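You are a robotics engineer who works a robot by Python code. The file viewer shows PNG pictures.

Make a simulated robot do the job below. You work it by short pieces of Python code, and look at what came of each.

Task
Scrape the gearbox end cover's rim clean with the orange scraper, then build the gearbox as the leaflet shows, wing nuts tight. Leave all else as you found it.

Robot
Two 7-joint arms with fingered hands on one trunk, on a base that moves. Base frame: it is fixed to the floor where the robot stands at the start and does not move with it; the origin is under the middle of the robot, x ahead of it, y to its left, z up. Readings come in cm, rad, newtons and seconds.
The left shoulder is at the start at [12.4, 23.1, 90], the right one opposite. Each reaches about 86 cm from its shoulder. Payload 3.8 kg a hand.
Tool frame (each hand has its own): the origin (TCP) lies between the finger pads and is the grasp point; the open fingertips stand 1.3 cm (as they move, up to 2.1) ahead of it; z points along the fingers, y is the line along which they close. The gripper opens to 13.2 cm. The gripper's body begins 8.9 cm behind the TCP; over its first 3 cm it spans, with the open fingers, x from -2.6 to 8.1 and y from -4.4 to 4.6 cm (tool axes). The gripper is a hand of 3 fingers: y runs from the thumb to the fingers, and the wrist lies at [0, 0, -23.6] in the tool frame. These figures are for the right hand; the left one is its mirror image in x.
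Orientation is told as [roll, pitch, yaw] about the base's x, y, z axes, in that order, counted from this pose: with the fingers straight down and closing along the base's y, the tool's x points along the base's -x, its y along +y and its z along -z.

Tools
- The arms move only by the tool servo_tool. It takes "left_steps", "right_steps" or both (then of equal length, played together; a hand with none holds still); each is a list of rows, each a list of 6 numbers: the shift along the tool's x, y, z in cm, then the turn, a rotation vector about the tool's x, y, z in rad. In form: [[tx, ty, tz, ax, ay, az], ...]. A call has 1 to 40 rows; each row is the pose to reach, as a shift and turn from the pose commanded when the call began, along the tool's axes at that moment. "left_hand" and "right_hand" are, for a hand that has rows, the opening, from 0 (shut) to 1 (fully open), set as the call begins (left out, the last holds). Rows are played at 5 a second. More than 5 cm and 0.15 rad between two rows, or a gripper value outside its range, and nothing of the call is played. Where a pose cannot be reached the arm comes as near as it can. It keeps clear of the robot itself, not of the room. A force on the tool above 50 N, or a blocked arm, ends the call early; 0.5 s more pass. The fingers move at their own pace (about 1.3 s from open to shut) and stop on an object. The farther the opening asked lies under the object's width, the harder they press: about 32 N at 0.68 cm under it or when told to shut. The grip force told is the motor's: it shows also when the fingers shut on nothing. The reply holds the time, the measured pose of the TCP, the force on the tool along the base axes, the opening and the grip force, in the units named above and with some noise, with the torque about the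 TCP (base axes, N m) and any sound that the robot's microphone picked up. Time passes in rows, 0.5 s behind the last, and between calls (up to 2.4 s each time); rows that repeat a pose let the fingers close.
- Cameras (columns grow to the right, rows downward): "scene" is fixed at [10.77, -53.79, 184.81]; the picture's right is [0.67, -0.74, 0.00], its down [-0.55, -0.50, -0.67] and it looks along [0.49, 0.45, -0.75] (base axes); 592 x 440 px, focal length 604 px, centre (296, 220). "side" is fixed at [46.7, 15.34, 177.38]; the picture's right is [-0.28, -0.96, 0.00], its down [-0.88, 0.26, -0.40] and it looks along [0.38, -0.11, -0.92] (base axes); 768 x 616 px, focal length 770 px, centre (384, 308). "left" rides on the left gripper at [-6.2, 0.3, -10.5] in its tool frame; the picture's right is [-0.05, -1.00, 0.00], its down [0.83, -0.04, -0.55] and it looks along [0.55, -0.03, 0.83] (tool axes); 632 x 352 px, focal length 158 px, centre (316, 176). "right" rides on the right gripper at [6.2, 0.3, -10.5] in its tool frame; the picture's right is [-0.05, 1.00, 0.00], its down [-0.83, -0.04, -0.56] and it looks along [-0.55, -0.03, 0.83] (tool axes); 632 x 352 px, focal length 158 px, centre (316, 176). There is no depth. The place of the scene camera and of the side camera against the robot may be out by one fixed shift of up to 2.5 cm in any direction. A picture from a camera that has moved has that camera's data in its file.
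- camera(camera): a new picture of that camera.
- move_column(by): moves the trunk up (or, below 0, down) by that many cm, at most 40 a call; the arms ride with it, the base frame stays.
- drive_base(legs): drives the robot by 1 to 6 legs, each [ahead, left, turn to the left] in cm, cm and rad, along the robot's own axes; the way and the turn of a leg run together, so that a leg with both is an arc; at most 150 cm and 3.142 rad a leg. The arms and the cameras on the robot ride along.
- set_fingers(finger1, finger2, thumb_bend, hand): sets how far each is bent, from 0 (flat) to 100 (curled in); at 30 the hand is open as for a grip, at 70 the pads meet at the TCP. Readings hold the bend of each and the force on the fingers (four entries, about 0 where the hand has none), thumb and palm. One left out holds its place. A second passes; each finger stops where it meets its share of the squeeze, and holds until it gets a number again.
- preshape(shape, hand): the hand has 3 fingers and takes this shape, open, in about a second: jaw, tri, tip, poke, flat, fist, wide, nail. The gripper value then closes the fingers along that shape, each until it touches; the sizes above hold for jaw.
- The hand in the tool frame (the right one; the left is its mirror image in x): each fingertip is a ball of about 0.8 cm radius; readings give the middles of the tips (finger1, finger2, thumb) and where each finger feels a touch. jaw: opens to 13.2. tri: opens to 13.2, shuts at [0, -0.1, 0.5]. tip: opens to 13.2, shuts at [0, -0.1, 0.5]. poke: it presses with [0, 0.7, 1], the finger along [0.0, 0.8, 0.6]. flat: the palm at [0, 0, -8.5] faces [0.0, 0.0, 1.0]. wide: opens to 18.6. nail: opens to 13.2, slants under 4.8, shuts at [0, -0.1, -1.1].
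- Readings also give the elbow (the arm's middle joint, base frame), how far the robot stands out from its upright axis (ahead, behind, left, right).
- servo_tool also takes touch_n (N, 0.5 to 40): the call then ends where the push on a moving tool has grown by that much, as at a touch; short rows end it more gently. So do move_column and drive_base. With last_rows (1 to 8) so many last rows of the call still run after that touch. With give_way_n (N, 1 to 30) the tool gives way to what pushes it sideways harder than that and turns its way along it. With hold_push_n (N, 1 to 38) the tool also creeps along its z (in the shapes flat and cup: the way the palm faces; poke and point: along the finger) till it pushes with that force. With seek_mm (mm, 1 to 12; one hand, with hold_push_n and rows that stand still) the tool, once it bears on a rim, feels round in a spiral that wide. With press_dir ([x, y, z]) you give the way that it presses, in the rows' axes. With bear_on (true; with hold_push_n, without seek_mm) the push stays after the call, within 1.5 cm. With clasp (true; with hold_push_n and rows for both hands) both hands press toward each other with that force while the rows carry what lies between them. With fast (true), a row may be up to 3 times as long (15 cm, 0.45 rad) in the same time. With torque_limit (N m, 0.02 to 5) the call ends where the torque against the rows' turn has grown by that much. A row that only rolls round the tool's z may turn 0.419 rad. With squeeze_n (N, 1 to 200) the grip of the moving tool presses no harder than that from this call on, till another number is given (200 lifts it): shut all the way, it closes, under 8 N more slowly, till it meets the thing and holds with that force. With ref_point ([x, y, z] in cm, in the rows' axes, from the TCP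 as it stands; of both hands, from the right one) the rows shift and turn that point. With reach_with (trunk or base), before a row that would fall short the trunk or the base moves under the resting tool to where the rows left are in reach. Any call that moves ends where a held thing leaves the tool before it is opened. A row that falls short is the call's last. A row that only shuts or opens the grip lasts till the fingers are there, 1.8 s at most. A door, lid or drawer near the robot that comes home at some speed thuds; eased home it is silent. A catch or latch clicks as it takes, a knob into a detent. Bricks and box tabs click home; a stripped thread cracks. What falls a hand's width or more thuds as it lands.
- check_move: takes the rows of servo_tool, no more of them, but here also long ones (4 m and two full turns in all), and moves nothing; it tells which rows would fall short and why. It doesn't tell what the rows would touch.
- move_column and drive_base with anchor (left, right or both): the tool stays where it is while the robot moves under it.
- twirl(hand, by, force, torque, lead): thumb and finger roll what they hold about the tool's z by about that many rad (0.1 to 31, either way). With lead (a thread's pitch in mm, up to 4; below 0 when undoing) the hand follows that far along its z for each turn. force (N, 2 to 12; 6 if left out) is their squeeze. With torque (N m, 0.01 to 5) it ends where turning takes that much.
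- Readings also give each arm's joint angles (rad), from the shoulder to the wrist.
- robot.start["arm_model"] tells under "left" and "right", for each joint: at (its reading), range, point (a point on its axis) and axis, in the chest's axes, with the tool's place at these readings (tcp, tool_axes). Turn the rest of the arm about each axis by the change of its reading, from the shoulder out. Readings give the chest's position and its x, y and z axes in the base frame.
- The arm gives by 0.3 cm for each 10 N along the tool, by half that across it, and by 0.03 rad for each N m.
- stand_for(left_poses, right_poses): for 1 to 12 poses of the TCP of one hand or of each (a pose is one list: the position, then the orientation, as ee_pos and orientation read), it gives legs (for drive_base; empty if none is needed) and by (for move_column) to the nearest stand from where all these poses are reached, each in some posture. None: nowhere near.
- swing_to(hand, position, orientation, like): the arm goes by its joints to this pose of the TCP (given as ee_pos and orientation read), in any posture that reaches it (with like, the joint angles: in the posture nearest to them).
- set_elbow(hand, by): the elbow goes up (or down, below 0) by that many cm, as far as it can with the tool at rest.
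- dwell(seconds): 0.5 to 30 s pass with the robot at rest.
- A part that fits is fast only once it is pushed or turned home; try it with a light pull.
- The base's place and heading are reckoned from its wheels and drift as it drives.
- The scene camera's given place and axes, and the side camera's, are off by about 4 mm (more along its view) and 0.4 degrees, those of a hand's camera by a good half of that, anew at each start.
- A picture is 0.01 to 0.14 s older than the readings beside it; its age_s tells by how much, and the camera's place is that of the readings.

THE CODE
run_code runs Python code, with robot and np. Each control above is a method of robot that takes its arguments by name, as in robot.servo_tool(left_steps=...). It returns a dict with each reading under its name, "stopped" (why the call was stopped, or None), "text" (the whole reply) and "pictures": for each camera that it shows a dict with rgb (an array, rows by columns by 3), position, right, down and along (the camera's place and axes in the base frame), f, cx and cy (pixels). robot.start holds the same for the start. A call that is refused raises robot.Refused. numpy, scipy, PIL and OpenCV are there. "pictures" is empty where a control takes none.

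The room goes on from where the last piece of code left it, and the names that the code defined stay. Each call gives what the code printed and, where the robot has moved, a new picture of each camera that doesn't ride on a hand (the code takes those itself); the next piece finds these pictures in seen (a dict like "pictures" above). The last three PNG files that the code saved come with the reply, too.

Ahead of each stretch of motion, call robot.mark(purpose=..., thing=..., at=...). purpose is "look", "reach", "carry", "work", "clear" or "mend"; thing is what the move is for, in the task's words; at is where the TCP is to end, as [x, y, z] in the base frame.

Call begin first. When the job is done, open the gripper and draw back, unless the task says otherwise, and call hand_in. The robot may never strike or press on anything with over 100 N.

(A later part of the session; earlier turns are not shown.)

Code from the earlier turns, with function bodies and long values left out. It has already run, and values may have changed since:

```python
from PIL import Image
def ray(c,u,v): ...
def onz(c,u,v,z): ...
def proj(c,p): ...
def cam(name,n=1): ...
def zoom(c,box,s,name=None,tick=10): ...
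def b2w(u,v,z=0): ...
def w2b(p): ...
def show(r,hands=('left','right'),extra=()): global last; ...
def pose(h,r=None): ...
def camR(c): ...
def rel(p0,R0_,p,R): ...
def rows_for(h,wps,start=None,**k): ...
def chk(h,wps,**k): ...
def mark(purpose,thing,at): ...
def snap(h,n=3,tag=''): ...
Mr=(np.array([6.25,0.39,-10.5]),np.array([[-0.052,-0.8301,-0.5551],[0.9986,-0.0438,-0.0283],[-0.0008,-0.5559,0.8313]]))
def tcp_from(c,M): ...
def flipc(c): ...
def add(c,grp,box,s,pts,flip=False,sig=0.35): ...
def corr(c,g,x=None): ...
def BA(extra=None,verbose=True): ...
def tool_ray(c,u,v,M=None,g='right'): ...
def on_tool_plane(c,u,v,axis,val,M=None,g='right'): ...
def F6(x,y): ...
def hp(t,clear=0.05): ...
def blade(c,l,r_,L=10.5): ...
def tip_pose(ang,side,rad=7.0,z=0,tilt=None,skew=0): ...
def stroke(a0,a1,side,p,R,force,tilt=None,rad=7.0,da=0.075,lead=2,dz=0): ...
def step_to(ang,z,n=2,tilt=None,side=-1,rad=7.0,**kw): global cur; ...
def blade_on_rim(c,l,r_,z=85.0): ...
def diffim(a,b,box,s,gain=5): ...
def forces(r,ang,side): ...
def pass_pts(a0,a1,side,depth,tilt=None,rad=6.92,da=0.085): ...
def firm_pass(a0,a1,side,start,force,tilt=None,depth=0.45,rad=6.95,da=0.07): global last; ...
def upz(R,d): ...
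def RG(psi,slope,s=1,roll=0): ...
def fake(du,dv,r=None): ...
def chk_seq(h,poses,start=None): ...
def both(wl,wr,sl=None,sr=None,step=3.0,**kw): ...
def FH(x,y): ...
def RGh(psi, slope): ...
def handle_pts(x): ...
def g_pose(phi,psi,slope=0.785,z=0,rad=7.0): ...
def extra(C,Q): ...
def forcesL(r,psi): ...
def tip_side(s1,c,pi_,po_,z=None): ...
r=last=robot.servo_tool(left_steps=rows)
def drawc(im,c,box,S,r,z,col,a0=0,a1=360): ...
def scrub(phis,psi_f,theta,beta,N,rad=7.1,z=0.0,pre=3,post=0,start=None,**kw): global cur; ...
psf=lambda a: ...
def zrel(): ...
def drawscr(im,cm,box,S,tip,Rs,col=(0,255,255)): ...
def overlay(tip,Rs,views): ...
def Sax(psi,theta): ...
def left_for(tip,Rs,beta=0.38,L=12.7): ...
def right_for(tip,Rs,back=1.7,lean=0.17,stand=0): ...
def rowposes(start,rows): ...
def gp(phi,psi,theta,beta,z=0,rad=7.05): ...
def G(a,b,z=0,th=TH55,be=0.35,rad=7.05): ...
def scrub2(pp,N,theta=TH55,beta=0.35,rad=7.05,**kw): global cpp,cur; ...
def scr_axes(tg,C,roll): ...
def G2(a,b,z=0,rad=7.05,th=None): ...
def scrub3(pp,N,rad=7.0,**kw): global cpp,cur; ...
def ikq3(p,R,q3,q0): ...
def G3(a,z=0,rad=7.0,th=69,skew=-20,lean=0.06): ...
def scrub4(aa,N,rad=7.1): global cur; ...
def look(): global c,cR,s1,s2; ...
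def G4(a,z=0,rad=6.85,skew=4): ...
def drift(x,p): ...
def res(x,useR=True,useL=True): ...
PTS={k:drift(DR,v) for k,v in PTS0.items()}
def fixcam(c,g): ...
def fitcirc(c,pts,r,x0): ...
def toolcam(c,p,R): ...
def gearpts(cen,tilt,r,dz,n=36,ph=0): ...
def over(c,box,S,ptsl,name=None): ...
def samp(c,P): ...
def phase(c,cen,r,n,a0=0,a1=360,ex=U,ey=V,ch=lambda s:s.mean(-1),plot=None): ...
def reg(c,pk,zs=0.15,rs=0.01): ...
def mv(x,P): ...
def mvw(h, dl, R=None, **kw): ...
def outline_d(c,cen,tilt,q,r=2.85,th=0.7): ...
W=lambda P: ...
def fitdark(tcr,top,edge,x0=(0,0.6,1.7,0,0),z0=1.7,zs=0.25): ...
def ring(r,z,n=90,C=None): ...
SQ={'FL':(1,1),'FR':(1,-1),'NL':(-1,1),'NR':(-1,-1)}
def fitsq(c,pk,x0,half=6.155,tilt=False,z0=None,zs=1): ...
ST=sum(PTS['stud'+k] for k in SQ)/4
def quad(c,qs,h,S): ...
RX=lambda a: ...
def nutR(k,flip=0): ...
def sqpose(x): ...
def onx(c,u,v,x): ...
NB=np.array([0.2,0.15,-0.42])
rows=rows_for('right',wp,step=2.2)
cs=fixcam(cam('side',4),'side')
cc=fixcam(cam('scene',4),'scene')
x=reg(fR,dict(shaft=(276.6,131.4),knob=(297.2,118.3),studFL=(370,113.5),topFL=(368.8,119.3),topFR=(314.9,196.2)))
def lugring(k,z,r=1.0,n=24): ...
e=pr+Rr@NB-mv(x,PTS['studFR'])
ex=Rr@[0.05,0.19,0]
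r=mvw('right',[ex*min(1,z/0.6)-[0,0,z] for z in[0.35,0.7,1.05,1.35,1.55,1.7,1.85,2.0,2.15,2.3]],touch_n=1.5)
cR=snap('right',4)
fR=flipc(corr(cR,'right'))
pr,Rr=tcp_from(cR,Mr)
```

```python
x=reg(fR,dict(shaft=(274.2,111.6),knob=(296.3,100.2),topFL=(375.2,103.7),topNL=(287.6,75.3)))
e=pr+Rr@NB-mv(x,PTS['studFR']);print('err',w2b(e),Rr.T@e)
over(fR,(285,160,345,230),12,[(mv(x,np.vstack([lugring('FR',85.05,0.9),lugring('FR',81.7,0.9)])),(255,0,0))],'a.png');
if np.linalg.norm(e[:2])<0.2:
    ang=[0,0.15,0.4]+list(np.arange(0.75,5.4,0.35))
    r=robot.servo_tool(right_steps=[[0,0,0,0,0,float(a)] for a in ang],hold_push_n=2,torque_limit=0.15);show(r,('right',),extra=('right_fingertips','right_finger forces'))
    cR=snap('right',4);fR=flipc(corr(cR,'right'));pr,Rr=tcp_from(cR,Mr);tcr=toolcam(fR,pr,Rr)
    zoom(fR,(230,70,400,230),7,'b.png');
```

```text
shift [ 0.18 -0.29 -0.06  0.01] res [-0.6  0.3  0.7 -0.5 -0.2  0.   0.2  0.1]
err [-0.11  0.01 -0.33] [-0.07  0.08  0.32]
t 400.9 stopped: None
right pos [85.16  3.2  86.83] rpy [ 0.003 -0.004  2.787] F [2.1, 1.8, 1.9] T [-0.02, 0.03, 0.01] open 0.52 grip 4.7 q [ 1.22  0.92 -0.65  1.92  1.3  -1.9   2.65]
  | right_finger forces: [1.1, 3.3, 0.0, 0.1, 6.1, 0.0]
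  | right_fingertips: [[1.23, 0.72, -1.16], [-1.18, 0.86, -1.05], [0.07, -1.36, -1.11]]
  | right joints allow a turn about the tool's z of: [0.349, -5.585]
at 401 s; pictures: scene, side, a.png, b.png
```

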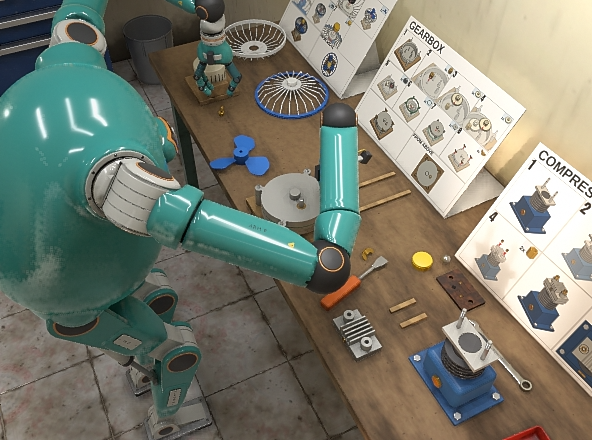

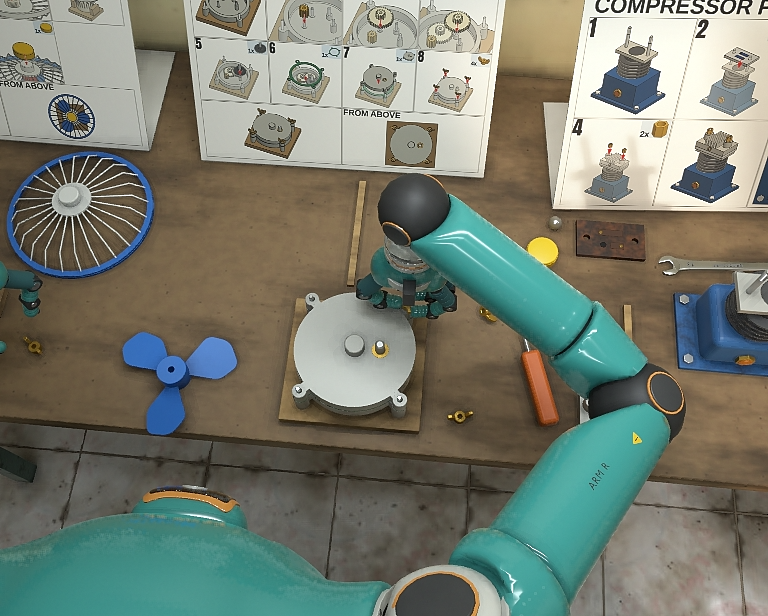

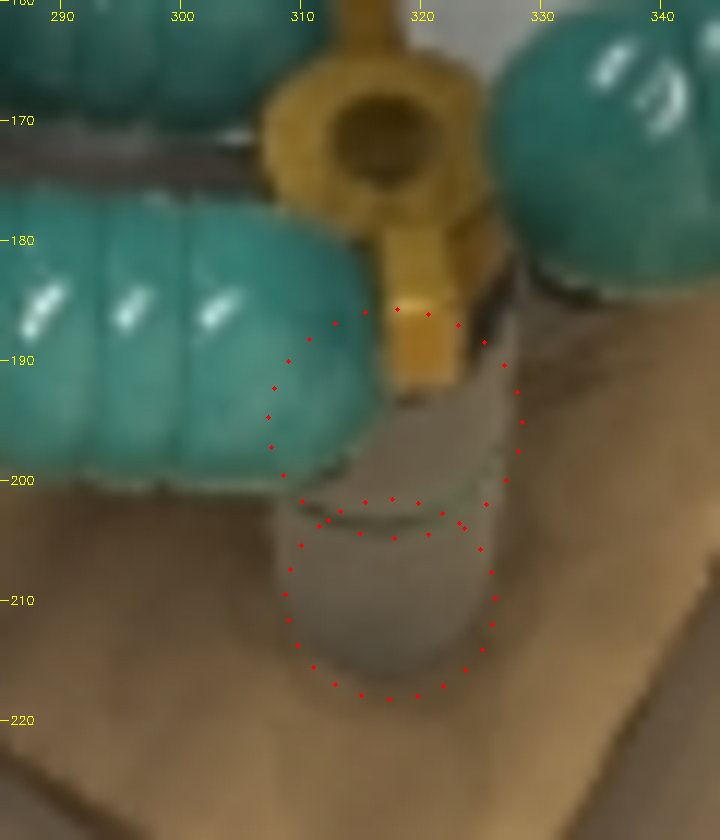

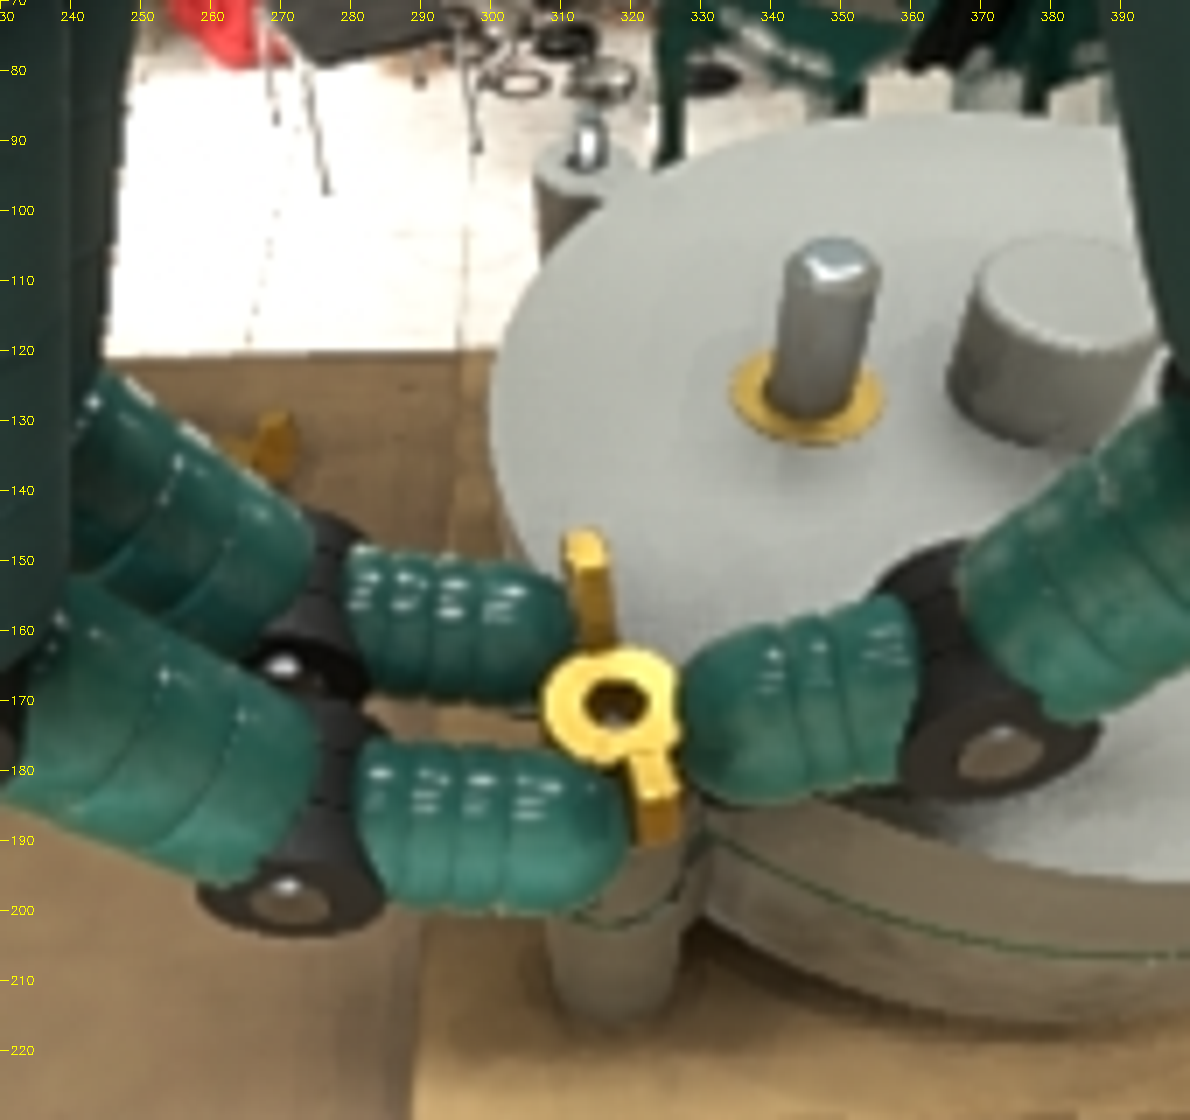

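```python
pS=(pr+pose('right')[0])/2+[0.08,0.07,0];RS=Rr.copy();print(w2b(pS))
r=mvw('right',[[0,0,0],[0,0,0],[0,0,0.8],[0,0,2.2],[0,0,3.2]],right_hand=0.2)
TH_=np.array([0,-7.5,0.35])
tip=pS+b2w(0,1.8);tip[2]=89.9
t=tip-RS@TH_;d=t-(pS-[0.08,0.07,0]+[0,0,3.2]);print(w2b(d))
r=mvw('right',[d*f+[0,0,0.7*np.sin(np.pi*f)] for f in(0.1,0.3,0.55,0.8,0.95,1,1)],right_hand=1.0)
cR=snap('right',4);fR=flipc(corr(cR,'right'));pr,Rr=tcp_from(cR,Mr);tcr=toolcam(fR,pr,Rr)
cs=fixcam(cam('side',4),'side');cc=fixcam(cam('scene',4),'scene')
zoom(fR,(340,110,480,230),9,'a.png')
Image.fromarray(np.hstack([over(cs,(380,275,440,335),10,[(PTS['studFR'],(255,0,0))]),over(cc,(305,170,365,230),10,[(PTS['studFR'],(255,0,0))])])).save('b.png')
```

```text
[78.25 33.76 86.81]
t 403.4 stopped: None
right pos [85.    3.23 90.08] rpy [ 0.003 -0.006  2.795] F [-0.7, -0.2, 0.1] T [-0.01, -0.03, -0.01] open 2.5 grip 0.0 q [ 1.35  1.01 -0.75  1.94  1.43 -1.85  2.69]
  | right_finger forces: [0.0, 0.0, 0.0, 0.0, 0.0, 0.0]
  | right_fingertips: [[1.18, 2.13, -1.03], [-1.25, 2.13, -1.09], [-0.04, -2.24, -1.21]]
  | right joints allow a turn about the tool's z of: [0.349, -5.585]
  bench [78.14 33.61 90.08]
[ 0.17 -5.6   0.24]
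t 405.0 stopped: None
right pos [83.16 -2.23 90.16] rpy [ 0.001 -0.006  2.795] F [0.0, -0.8, -0.8] T [0.04, 0.01, 0.02] open 13.14 grip 0.1 q [ 1.35  1.21 -0.81  1.94  1.51 -1.73  2.56]
  | right_finger forces: [0.0, 0.1, 0.0, 0.0, 0.0, 0.0]
  | right_fingertips: [[1.24, 7.42, 0.48], [-1.24, 7.42, 0.43], [0.02, -7.51, 0.42]]
  | right joints allow a turn about the tool's z of: [0.349, -5.411]
  bench [78.39 27.85 90.16]
at 405 s; pictures: scene, side, a.png, b.png
```

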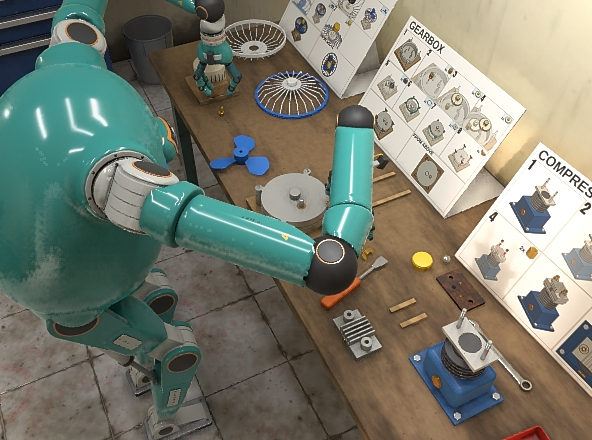

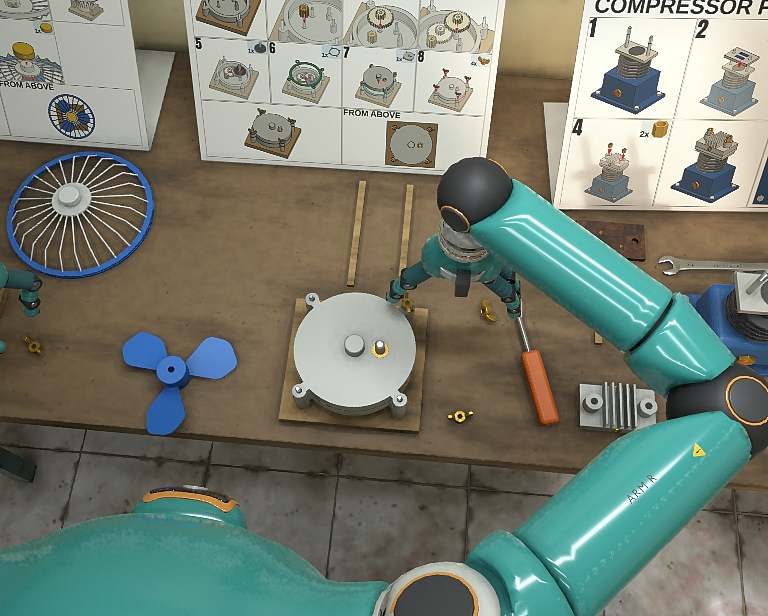

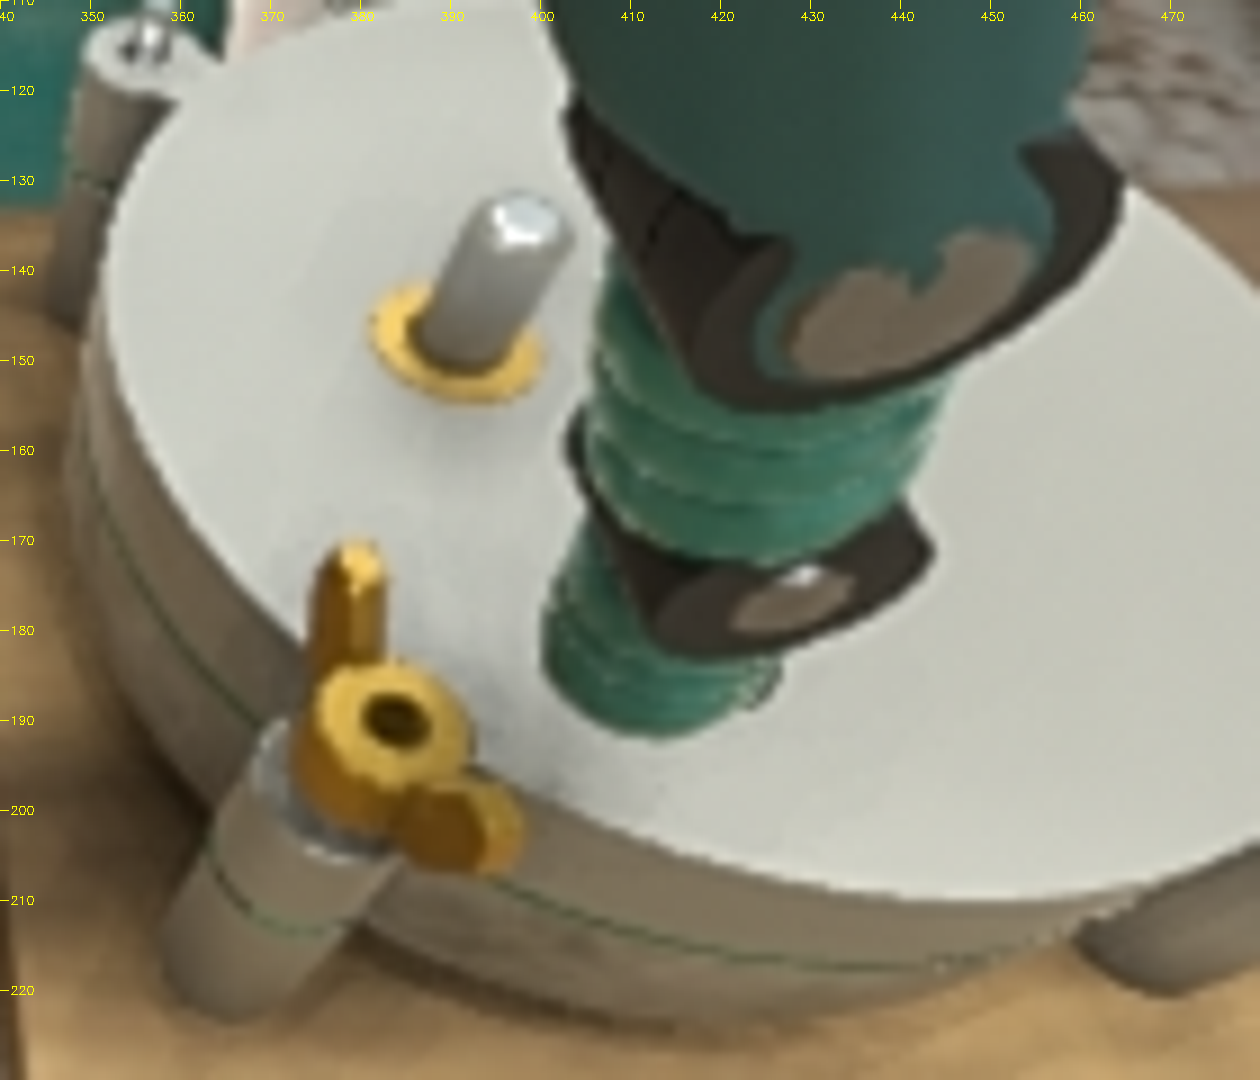

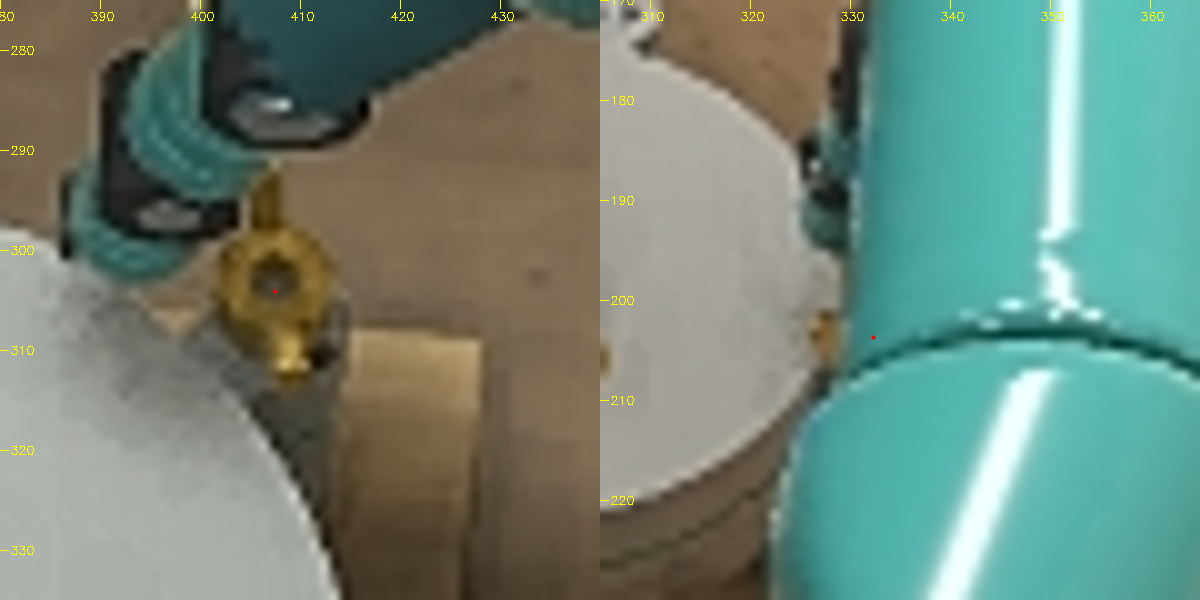

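```python
PTS['bush']=np.array([*PTS['shaft'][:2],87.0])
x=reg(fR,dict(shaft=(397.7,134),bush=(390.9,148),topNR=(355.7,115.5),topFR=(376.9,197.3)))
def zon(c,q,P):
    o,d=ray(c,*q);s=((P-o)[:2]@d[:2])/(d[:2]@d[:2]);Q=o+s*d;return Q[2],np.linalg.norm((Q-P)[:2])
print('nut top',zon(fR,(384,190),mv(x,PTS['studFR'])),x[2])
print('thumb pred',proj(tcr,np.array([0.02,-7.51,0.42])),onz(tcr,411.5,181.3,0.42))
nt=Rr.T@(mv(x,PTS['studFR'])-pr);print(nt, Rr.T@(pS-pr))
over(fR,(350,160,440,230),12,[(mv(x,np.vstack([lugring('FR',86.9,0.9),lugring('FR',85.05,0.9),lugring('FR',88.35,0.72),lugring('FR',87.35,0.72)])),(255,0,0))],'a.png');
```

```text
shift [ 0.3  -0.43  0.02 -0.01] res [ 0.  -0.3 -0.9 -0.3  0.5  0.3  0.3  0.3]
nut top (np.float64(88.4706972543209), np.float64(0.08315218780663138)) 0.016183146276695197
thumb pred [413.06 178.41] [ 0.28 -7.28  0.42]
[ 0.23 -5.46  2.33] [ 0.03 -5.89  3.29]
at 405 s; pictures: a.png
```

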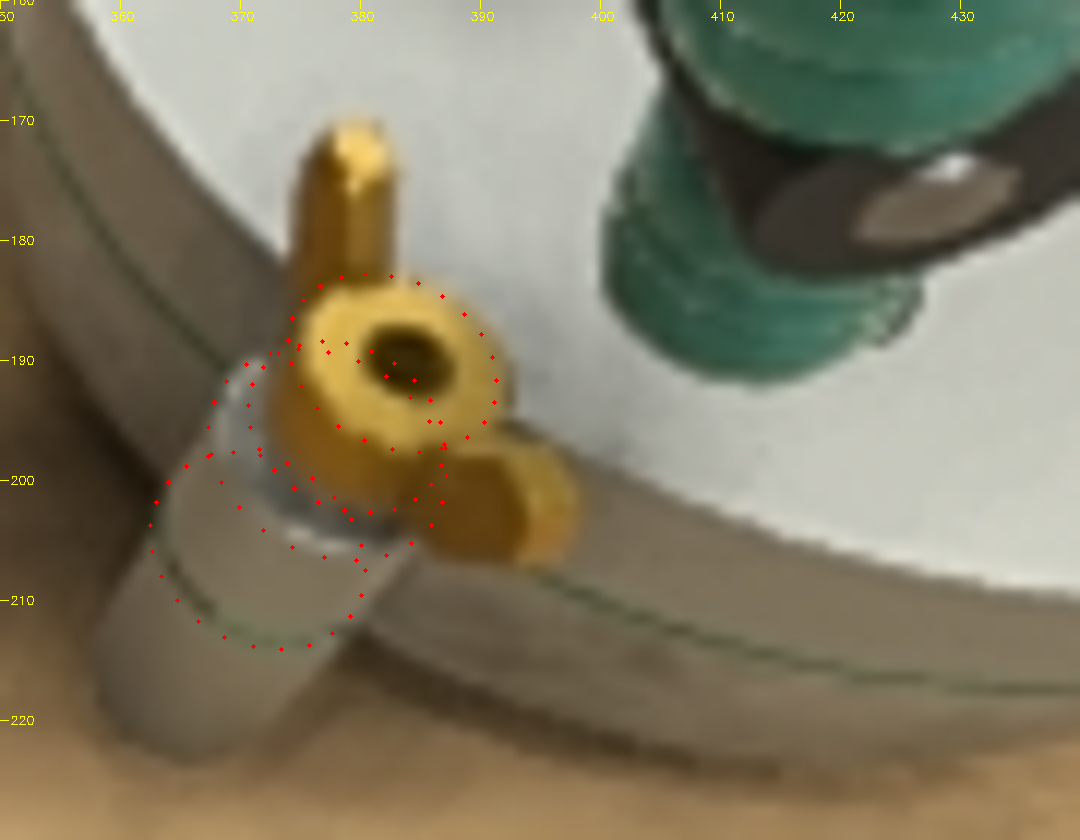

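```python
def circle_rows(C,ph0,turns,dz0,dzt,rad=1.8,n=12,pre=()):
    rows=[list(x) for x in pre]
    for i in range(1,int(round(turns*n))+1):
        ph=ph0+2*np.pi*i/n;rows.append([C[0]+rad*np.cos(ph),C[1]+rad*np.sin(ph),dz0+dzt*i/n,0,0,0])
    return [[float(v) for v in r] for r in rows]
C=(-0.05,1.78)
rows=circle_rows(C,-np.pi/2,2,1.0,0.1,pre=[[C[0],C[1]-1.8,0.5,0,0,0],[C[0],C[1]-1.8,1.0,0,0,0]])
mark('work','wing nut',pr-[0,0,1.2])
r=robot.servo_tool(right_steps=rows,touch_n=4);show(r,('right',),extra=('right_fingertips','right_finger forces'))
cR=snap('right',4);fR=flipc(corr(cR,'right'));pr,Rr=tcp_from(cR,Mr);tcr=toolcam(fR,pr,Rr)
zoom(fR,(340,100,480,220),9,'a.png');
```

```text
t 414.8 stopped: None
right pos [83.19 -2.16 89.07] rpy [ 0.002 -0.005  2.799] F [-1.5, 2.1, -0.2] T [0.01, 0.01, 0.13] open 13.13 grip 0.0 q [ 1.34  1.21 -0.83  1.94  1.5  -1.71  2.56]
  | right_finger forces: [0.0, 0.0, 0.1, 0.0, 1.9, 0.0]
  | right_fingertips: [[1.24, 7.42, 0.48], [-1.24, 7.42, 0.43], [0.0, -7.64, 0.32]]
  | right joints allow a turn about the tool's z of: [0.349, -5.585]
at 415 s; pictures: scene, side, a.png
```

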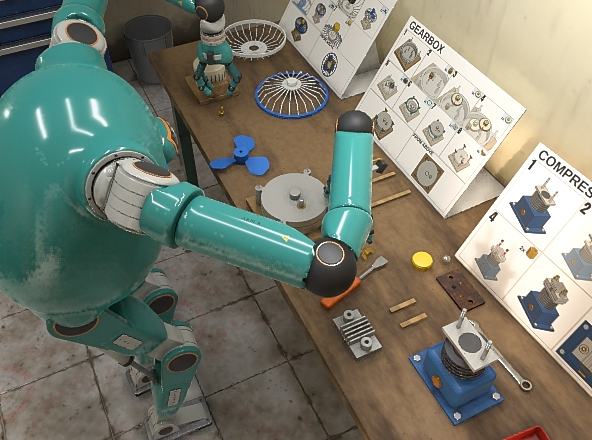

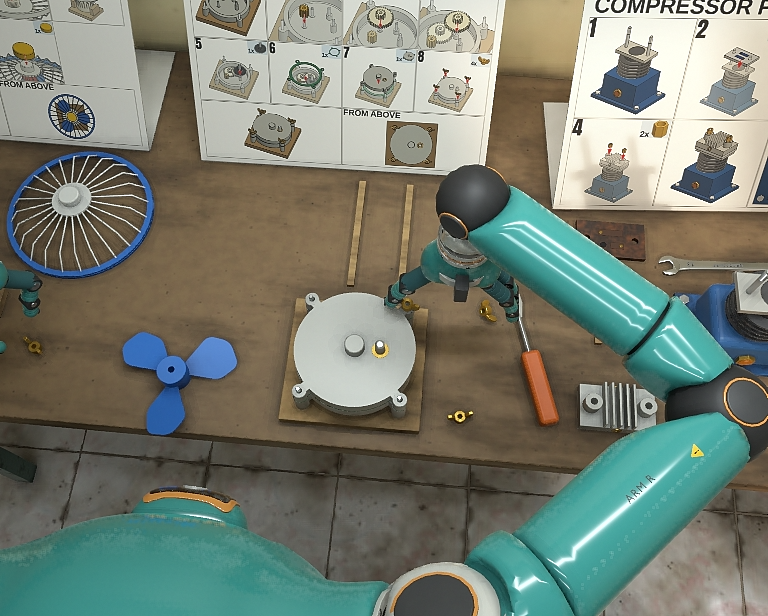

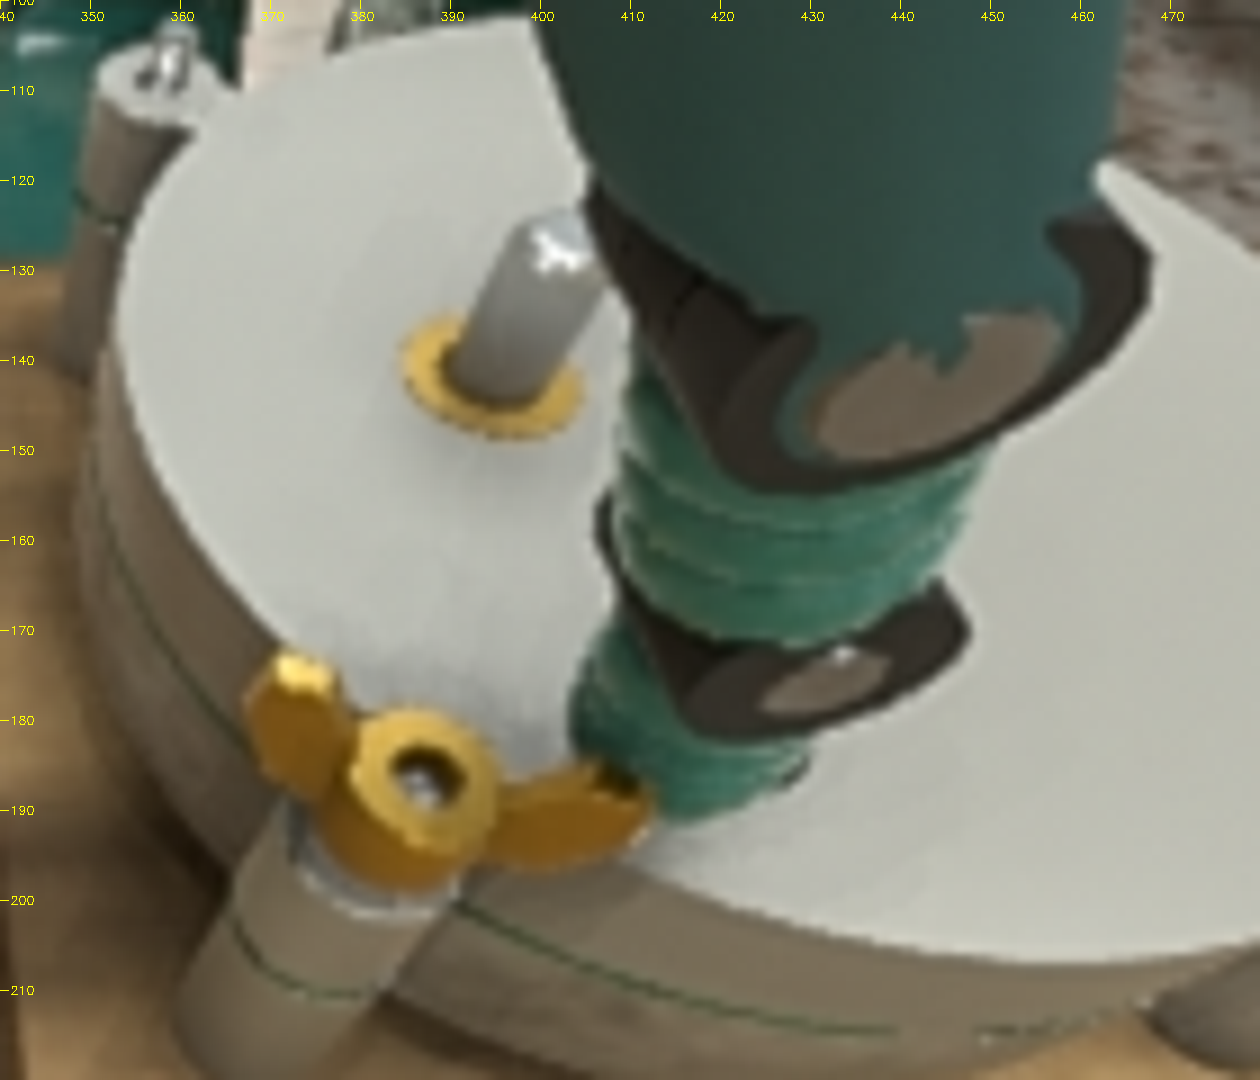

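```python
x=reg(fR,dict(shaft=(402,126.3),bush=(394.6,141.9),topNR=(358,108.9),topFR=(382,193.3)))
print('nut top',zon(fR,(387.5,186.4),mv(x,PTS['studFR'])),x[2]);print(Rr.T@(mv(x,PTS['studFR'])-pr))
over(fR,(355,160,425,220),16,[(mv(x,np.vstack([lugring('FR',86.95,0.9),lugring('FR',85.05,0.9)])),(255,0,0)),(mv(x,np.vstack([lugring('FR',88.05,0.72),lugring('FR',87.05,0.72)])),(0,0,255))],'a.png');
```

```text
shift [ 0.24 -0.33  0.06  0.  ] res [ 0.6 -0.1 -0.5 -0.2 -0.   0.6 -0.1 -0.1]
nut top (np.float64(88.18756857630426), np.float64(0.03728543490121062)) 0.06218688732570504
[ 0.3  -5.52  1.33]
at 415 s; pictures: a.png
```

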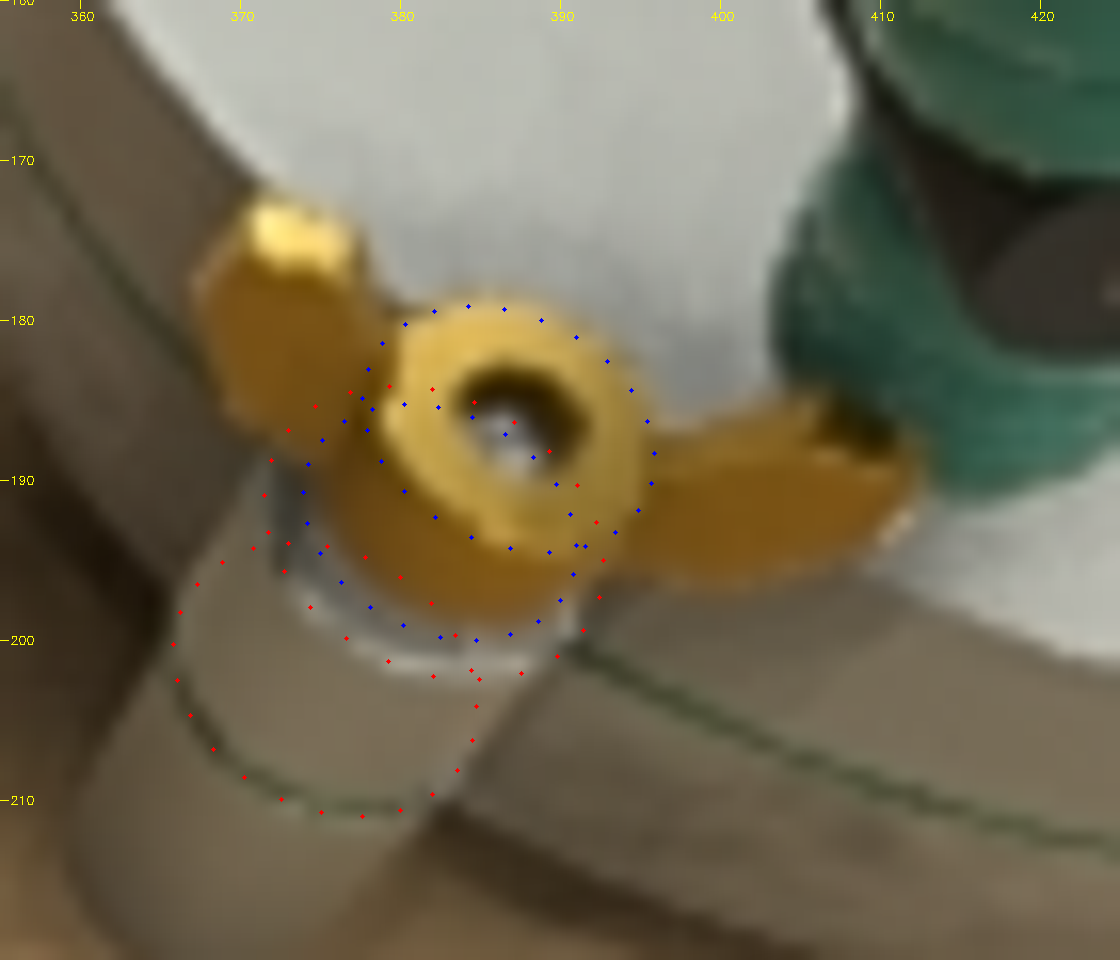

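```python
C=(0.0,1.78)
rows=circle_rows(C,-np.pi/2,2,0.05,0.1,rad=1.76)
r=robot.servo_tool(right_steps=rows,touch_n=8);show(r,('right',),extra=('right_fingertips','right_finger forces'))
cR=snap('right',4);fR=flipc(corr(cR,'right'));pr,Rr=tcp_from(cR,Mr);tcr=toolcam(fR,pr,Rr)
cs=fixcam(cam('side',4),'side')
zoom(fR,(340,100,500,230),8,'a.png');zoom(cs,(380,275,440,335),12,'b.png');
```

```text
t 423.9 stopped: None
right pos [82.78 -2.01 88.79] rpy [ 0.004 -0.013  2.813] F [-6.9, 3.4, -2.2] T [-0.1, 0.29, 0.68] open 13.14 grip 0.0 q [ 1.33  1.21 -0.84  1.95  1.5  -1.7   2.55]
  | right_finger forces: [0.1, 0.1, 0.1, 0.0, 0.0, 0.1]
  | right_fingertips: [[1.24, 7.42, 0.48], [-1.24, 7.42, 0.43], [0.02, -7.62, 0.37]]
  | right joints allow a turn about the tool's z of: [0.349, -5.585]
at 424 s; pictures: scene, side, a.png, b.png
```

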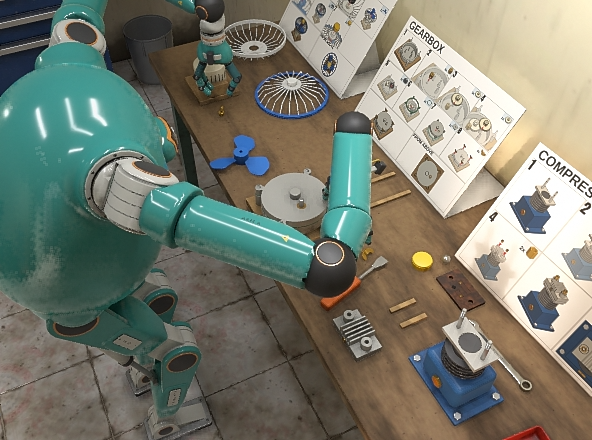

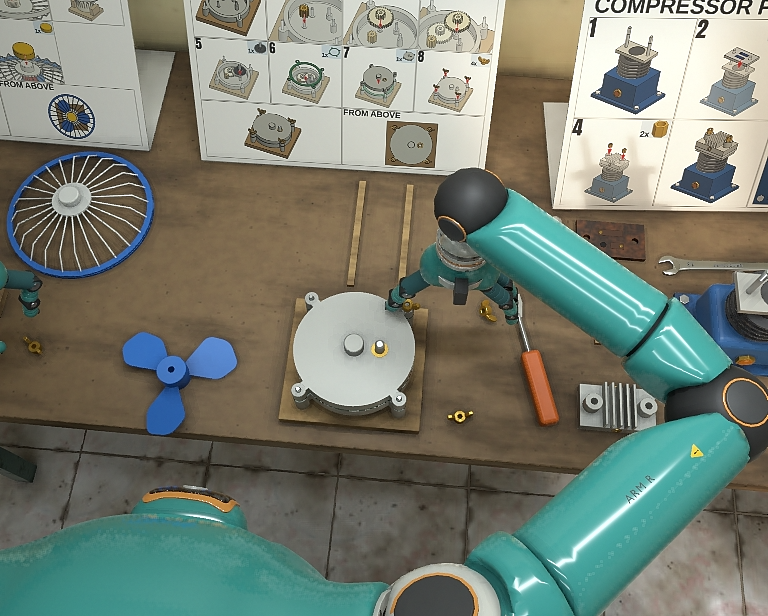

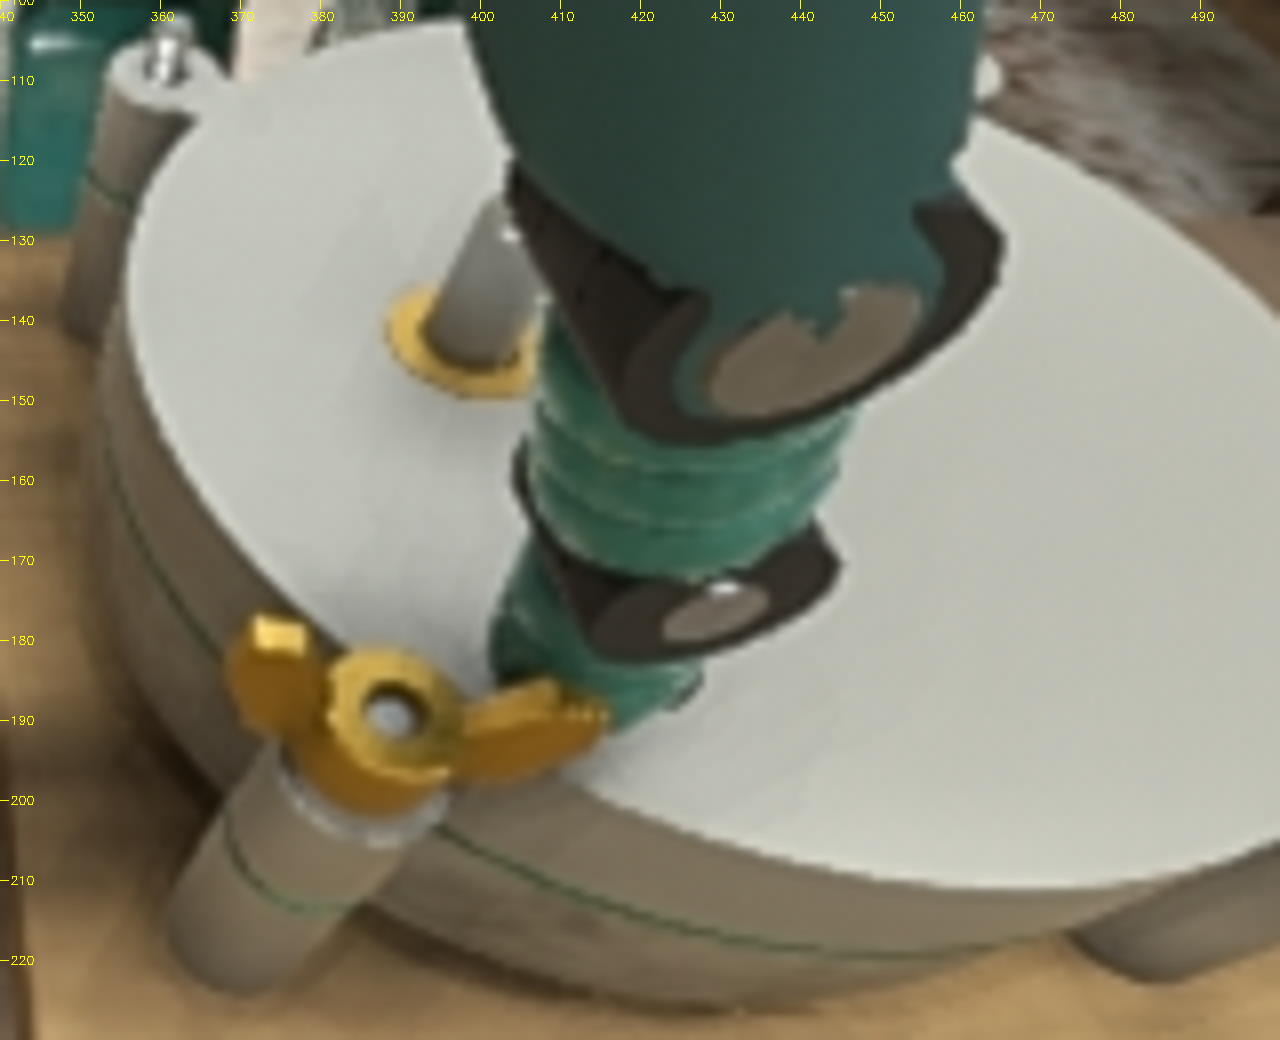

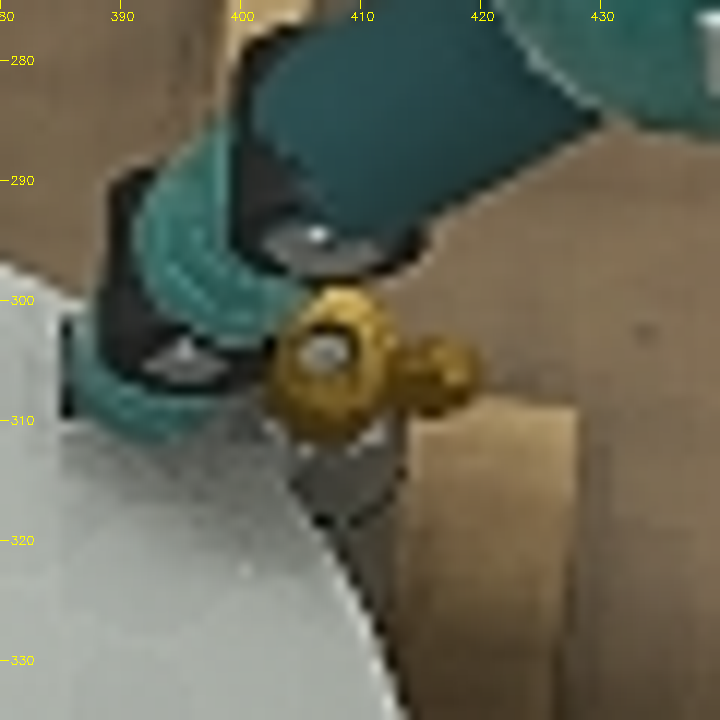

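```python
Rt=RS.copy();phi=-np.pi/2;rad=1.76
def tang(r,h,Rt,phi):
    F=Rt.T@np.array(r[h+'_contact_force']);return -F@[-np.sin(phi),np.cos(phi),0],F@[np.cos(phi),np.sin(phi),0],F[2]
def arc(h,phi,dphi,rad,nr=2,hold=2,**kw):
    rows=[[rad*(np.cos(phi+dphi*i/nr)-np.cos(phi)),rad*(np.sin(phi+dphi*i/nr)-np.sin(phi)),0,0,0,0] for i in range(1,nr+1)];rows+=[rows[-1]]*hold
    r=robot.servo_tool(**{h+'_steps':[[float(v) for v in x] for x in rows]},**kw)
    global last;last=r
    print('phi',round(np.degrees(phi+dphi)),'tan,rad,z',np.round(tang(r,h,Rt,phi+dphi),1),'T',r[h+'_torque'],'thumb',r[h+'_fingertips'][2],r['stopped'],[l for l in r['text'].split('\n') if 'sound' in l.lower() or 'heard' in l.lower()])
    return r
for i in range(2):
    r=arc('right',phi,np.radians(15),rad);phi+=np.radians(15)
    if tang(r,'right',Rt,phi)[0]>15: break
cR=snap('right',4);fR=flipc(corr(cR,'right'));pr,Rr=tcp_from(cR,Mr);cs=fixcam(cam('side',4),'side')
zoom(fR,(340,100,500,230),8,'a.png');zoom(cs,(380,275,440,335),12,'b.png');
```

```text
phi -75 tan,rad,z [ 6.8 -1.1  1.9] T [-0.23, -0.24, 0.25] thumb [0.02, -7.62, 0.37] None []
phi -60 tan,rad,z [ 8.4 -3.2  2.2] T [-0.25, -0.3, 0.35] thumb [0.05, -7.72, 0.39] None []
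at 426 s; pictures: scene, side, a.png, b.png
```

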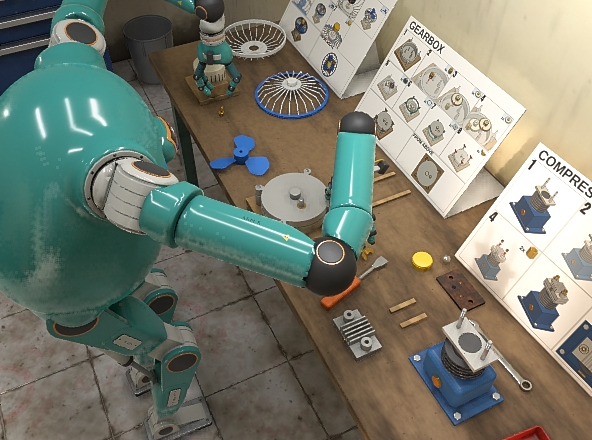

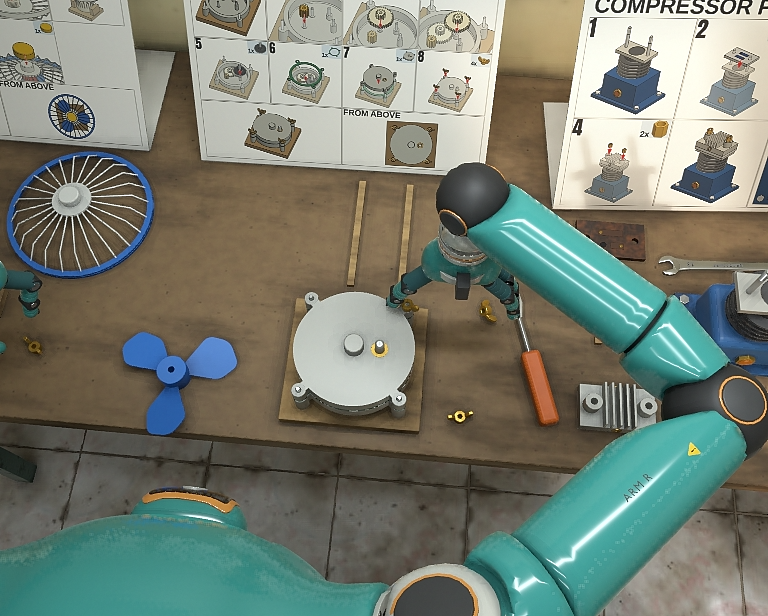

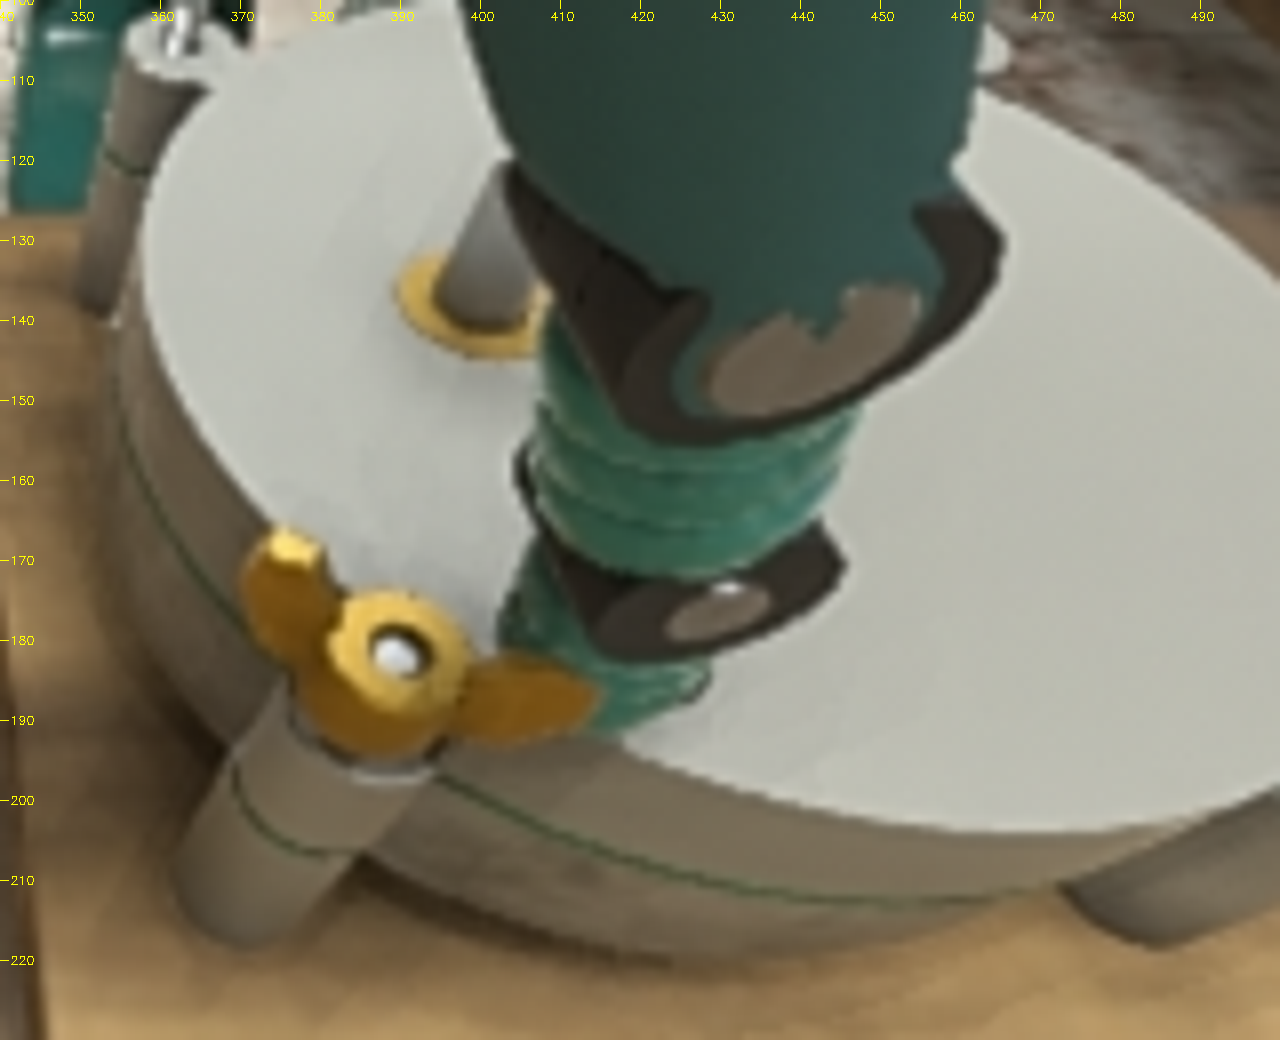

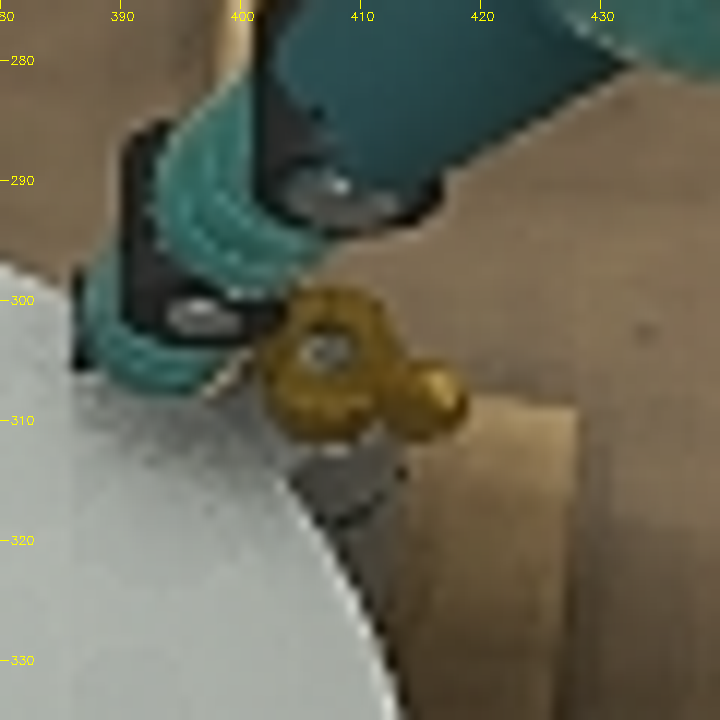

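```python
for i in range(5):
    r=arc('right',phi,np.radians(25),rad,touch_n=10);phi+=np.radians(25)
    if r['stopped'] or tang(r,'right',Rt,phi)[0]>15: break
cR=snap('right',4);fR=flipc(corr(cR,'right'));pr,Rr=tcp_from(cR,Mr);cs=fixcam(cam('side',4),'side')
zoom(fR,(340,100,500,230),8,'a.png');zoom(cs,(380,275,440,335),12,'b.png');
```

```text
phi -35 tan,rad,z [10.7 -7.9  1.2] T [-0.25, -0.34, 0.65] thumb [-0.05, -7.88, 0.29] None []
phi -10 tan,rad,z [  8.2 -12.2  -0.6] T [-0.18, -0.38, 0.75] thumb [0.02, -8.28, 0.05] None []
phi 15 tan,rad,z [  3.8 -16.6  -1.4] T [-0.12, -0.46, 0.85] thumb [-0.03, -8.57, -0.1] None []
phi 40 tan,rad,z [ 1.  -0.8 -0.1] T [0.01, -0.01, 0.01] thumb [0.02, -7.48, 0.37] None []
phi 65 tan,rad,z [ 0.1  1.1 -0.1] T [0.02, 0.0, -0.03] thumb [-0.01, -7.51, 0.29] None []
at 432 s; pictures: scene, side, a.png, b.png
```

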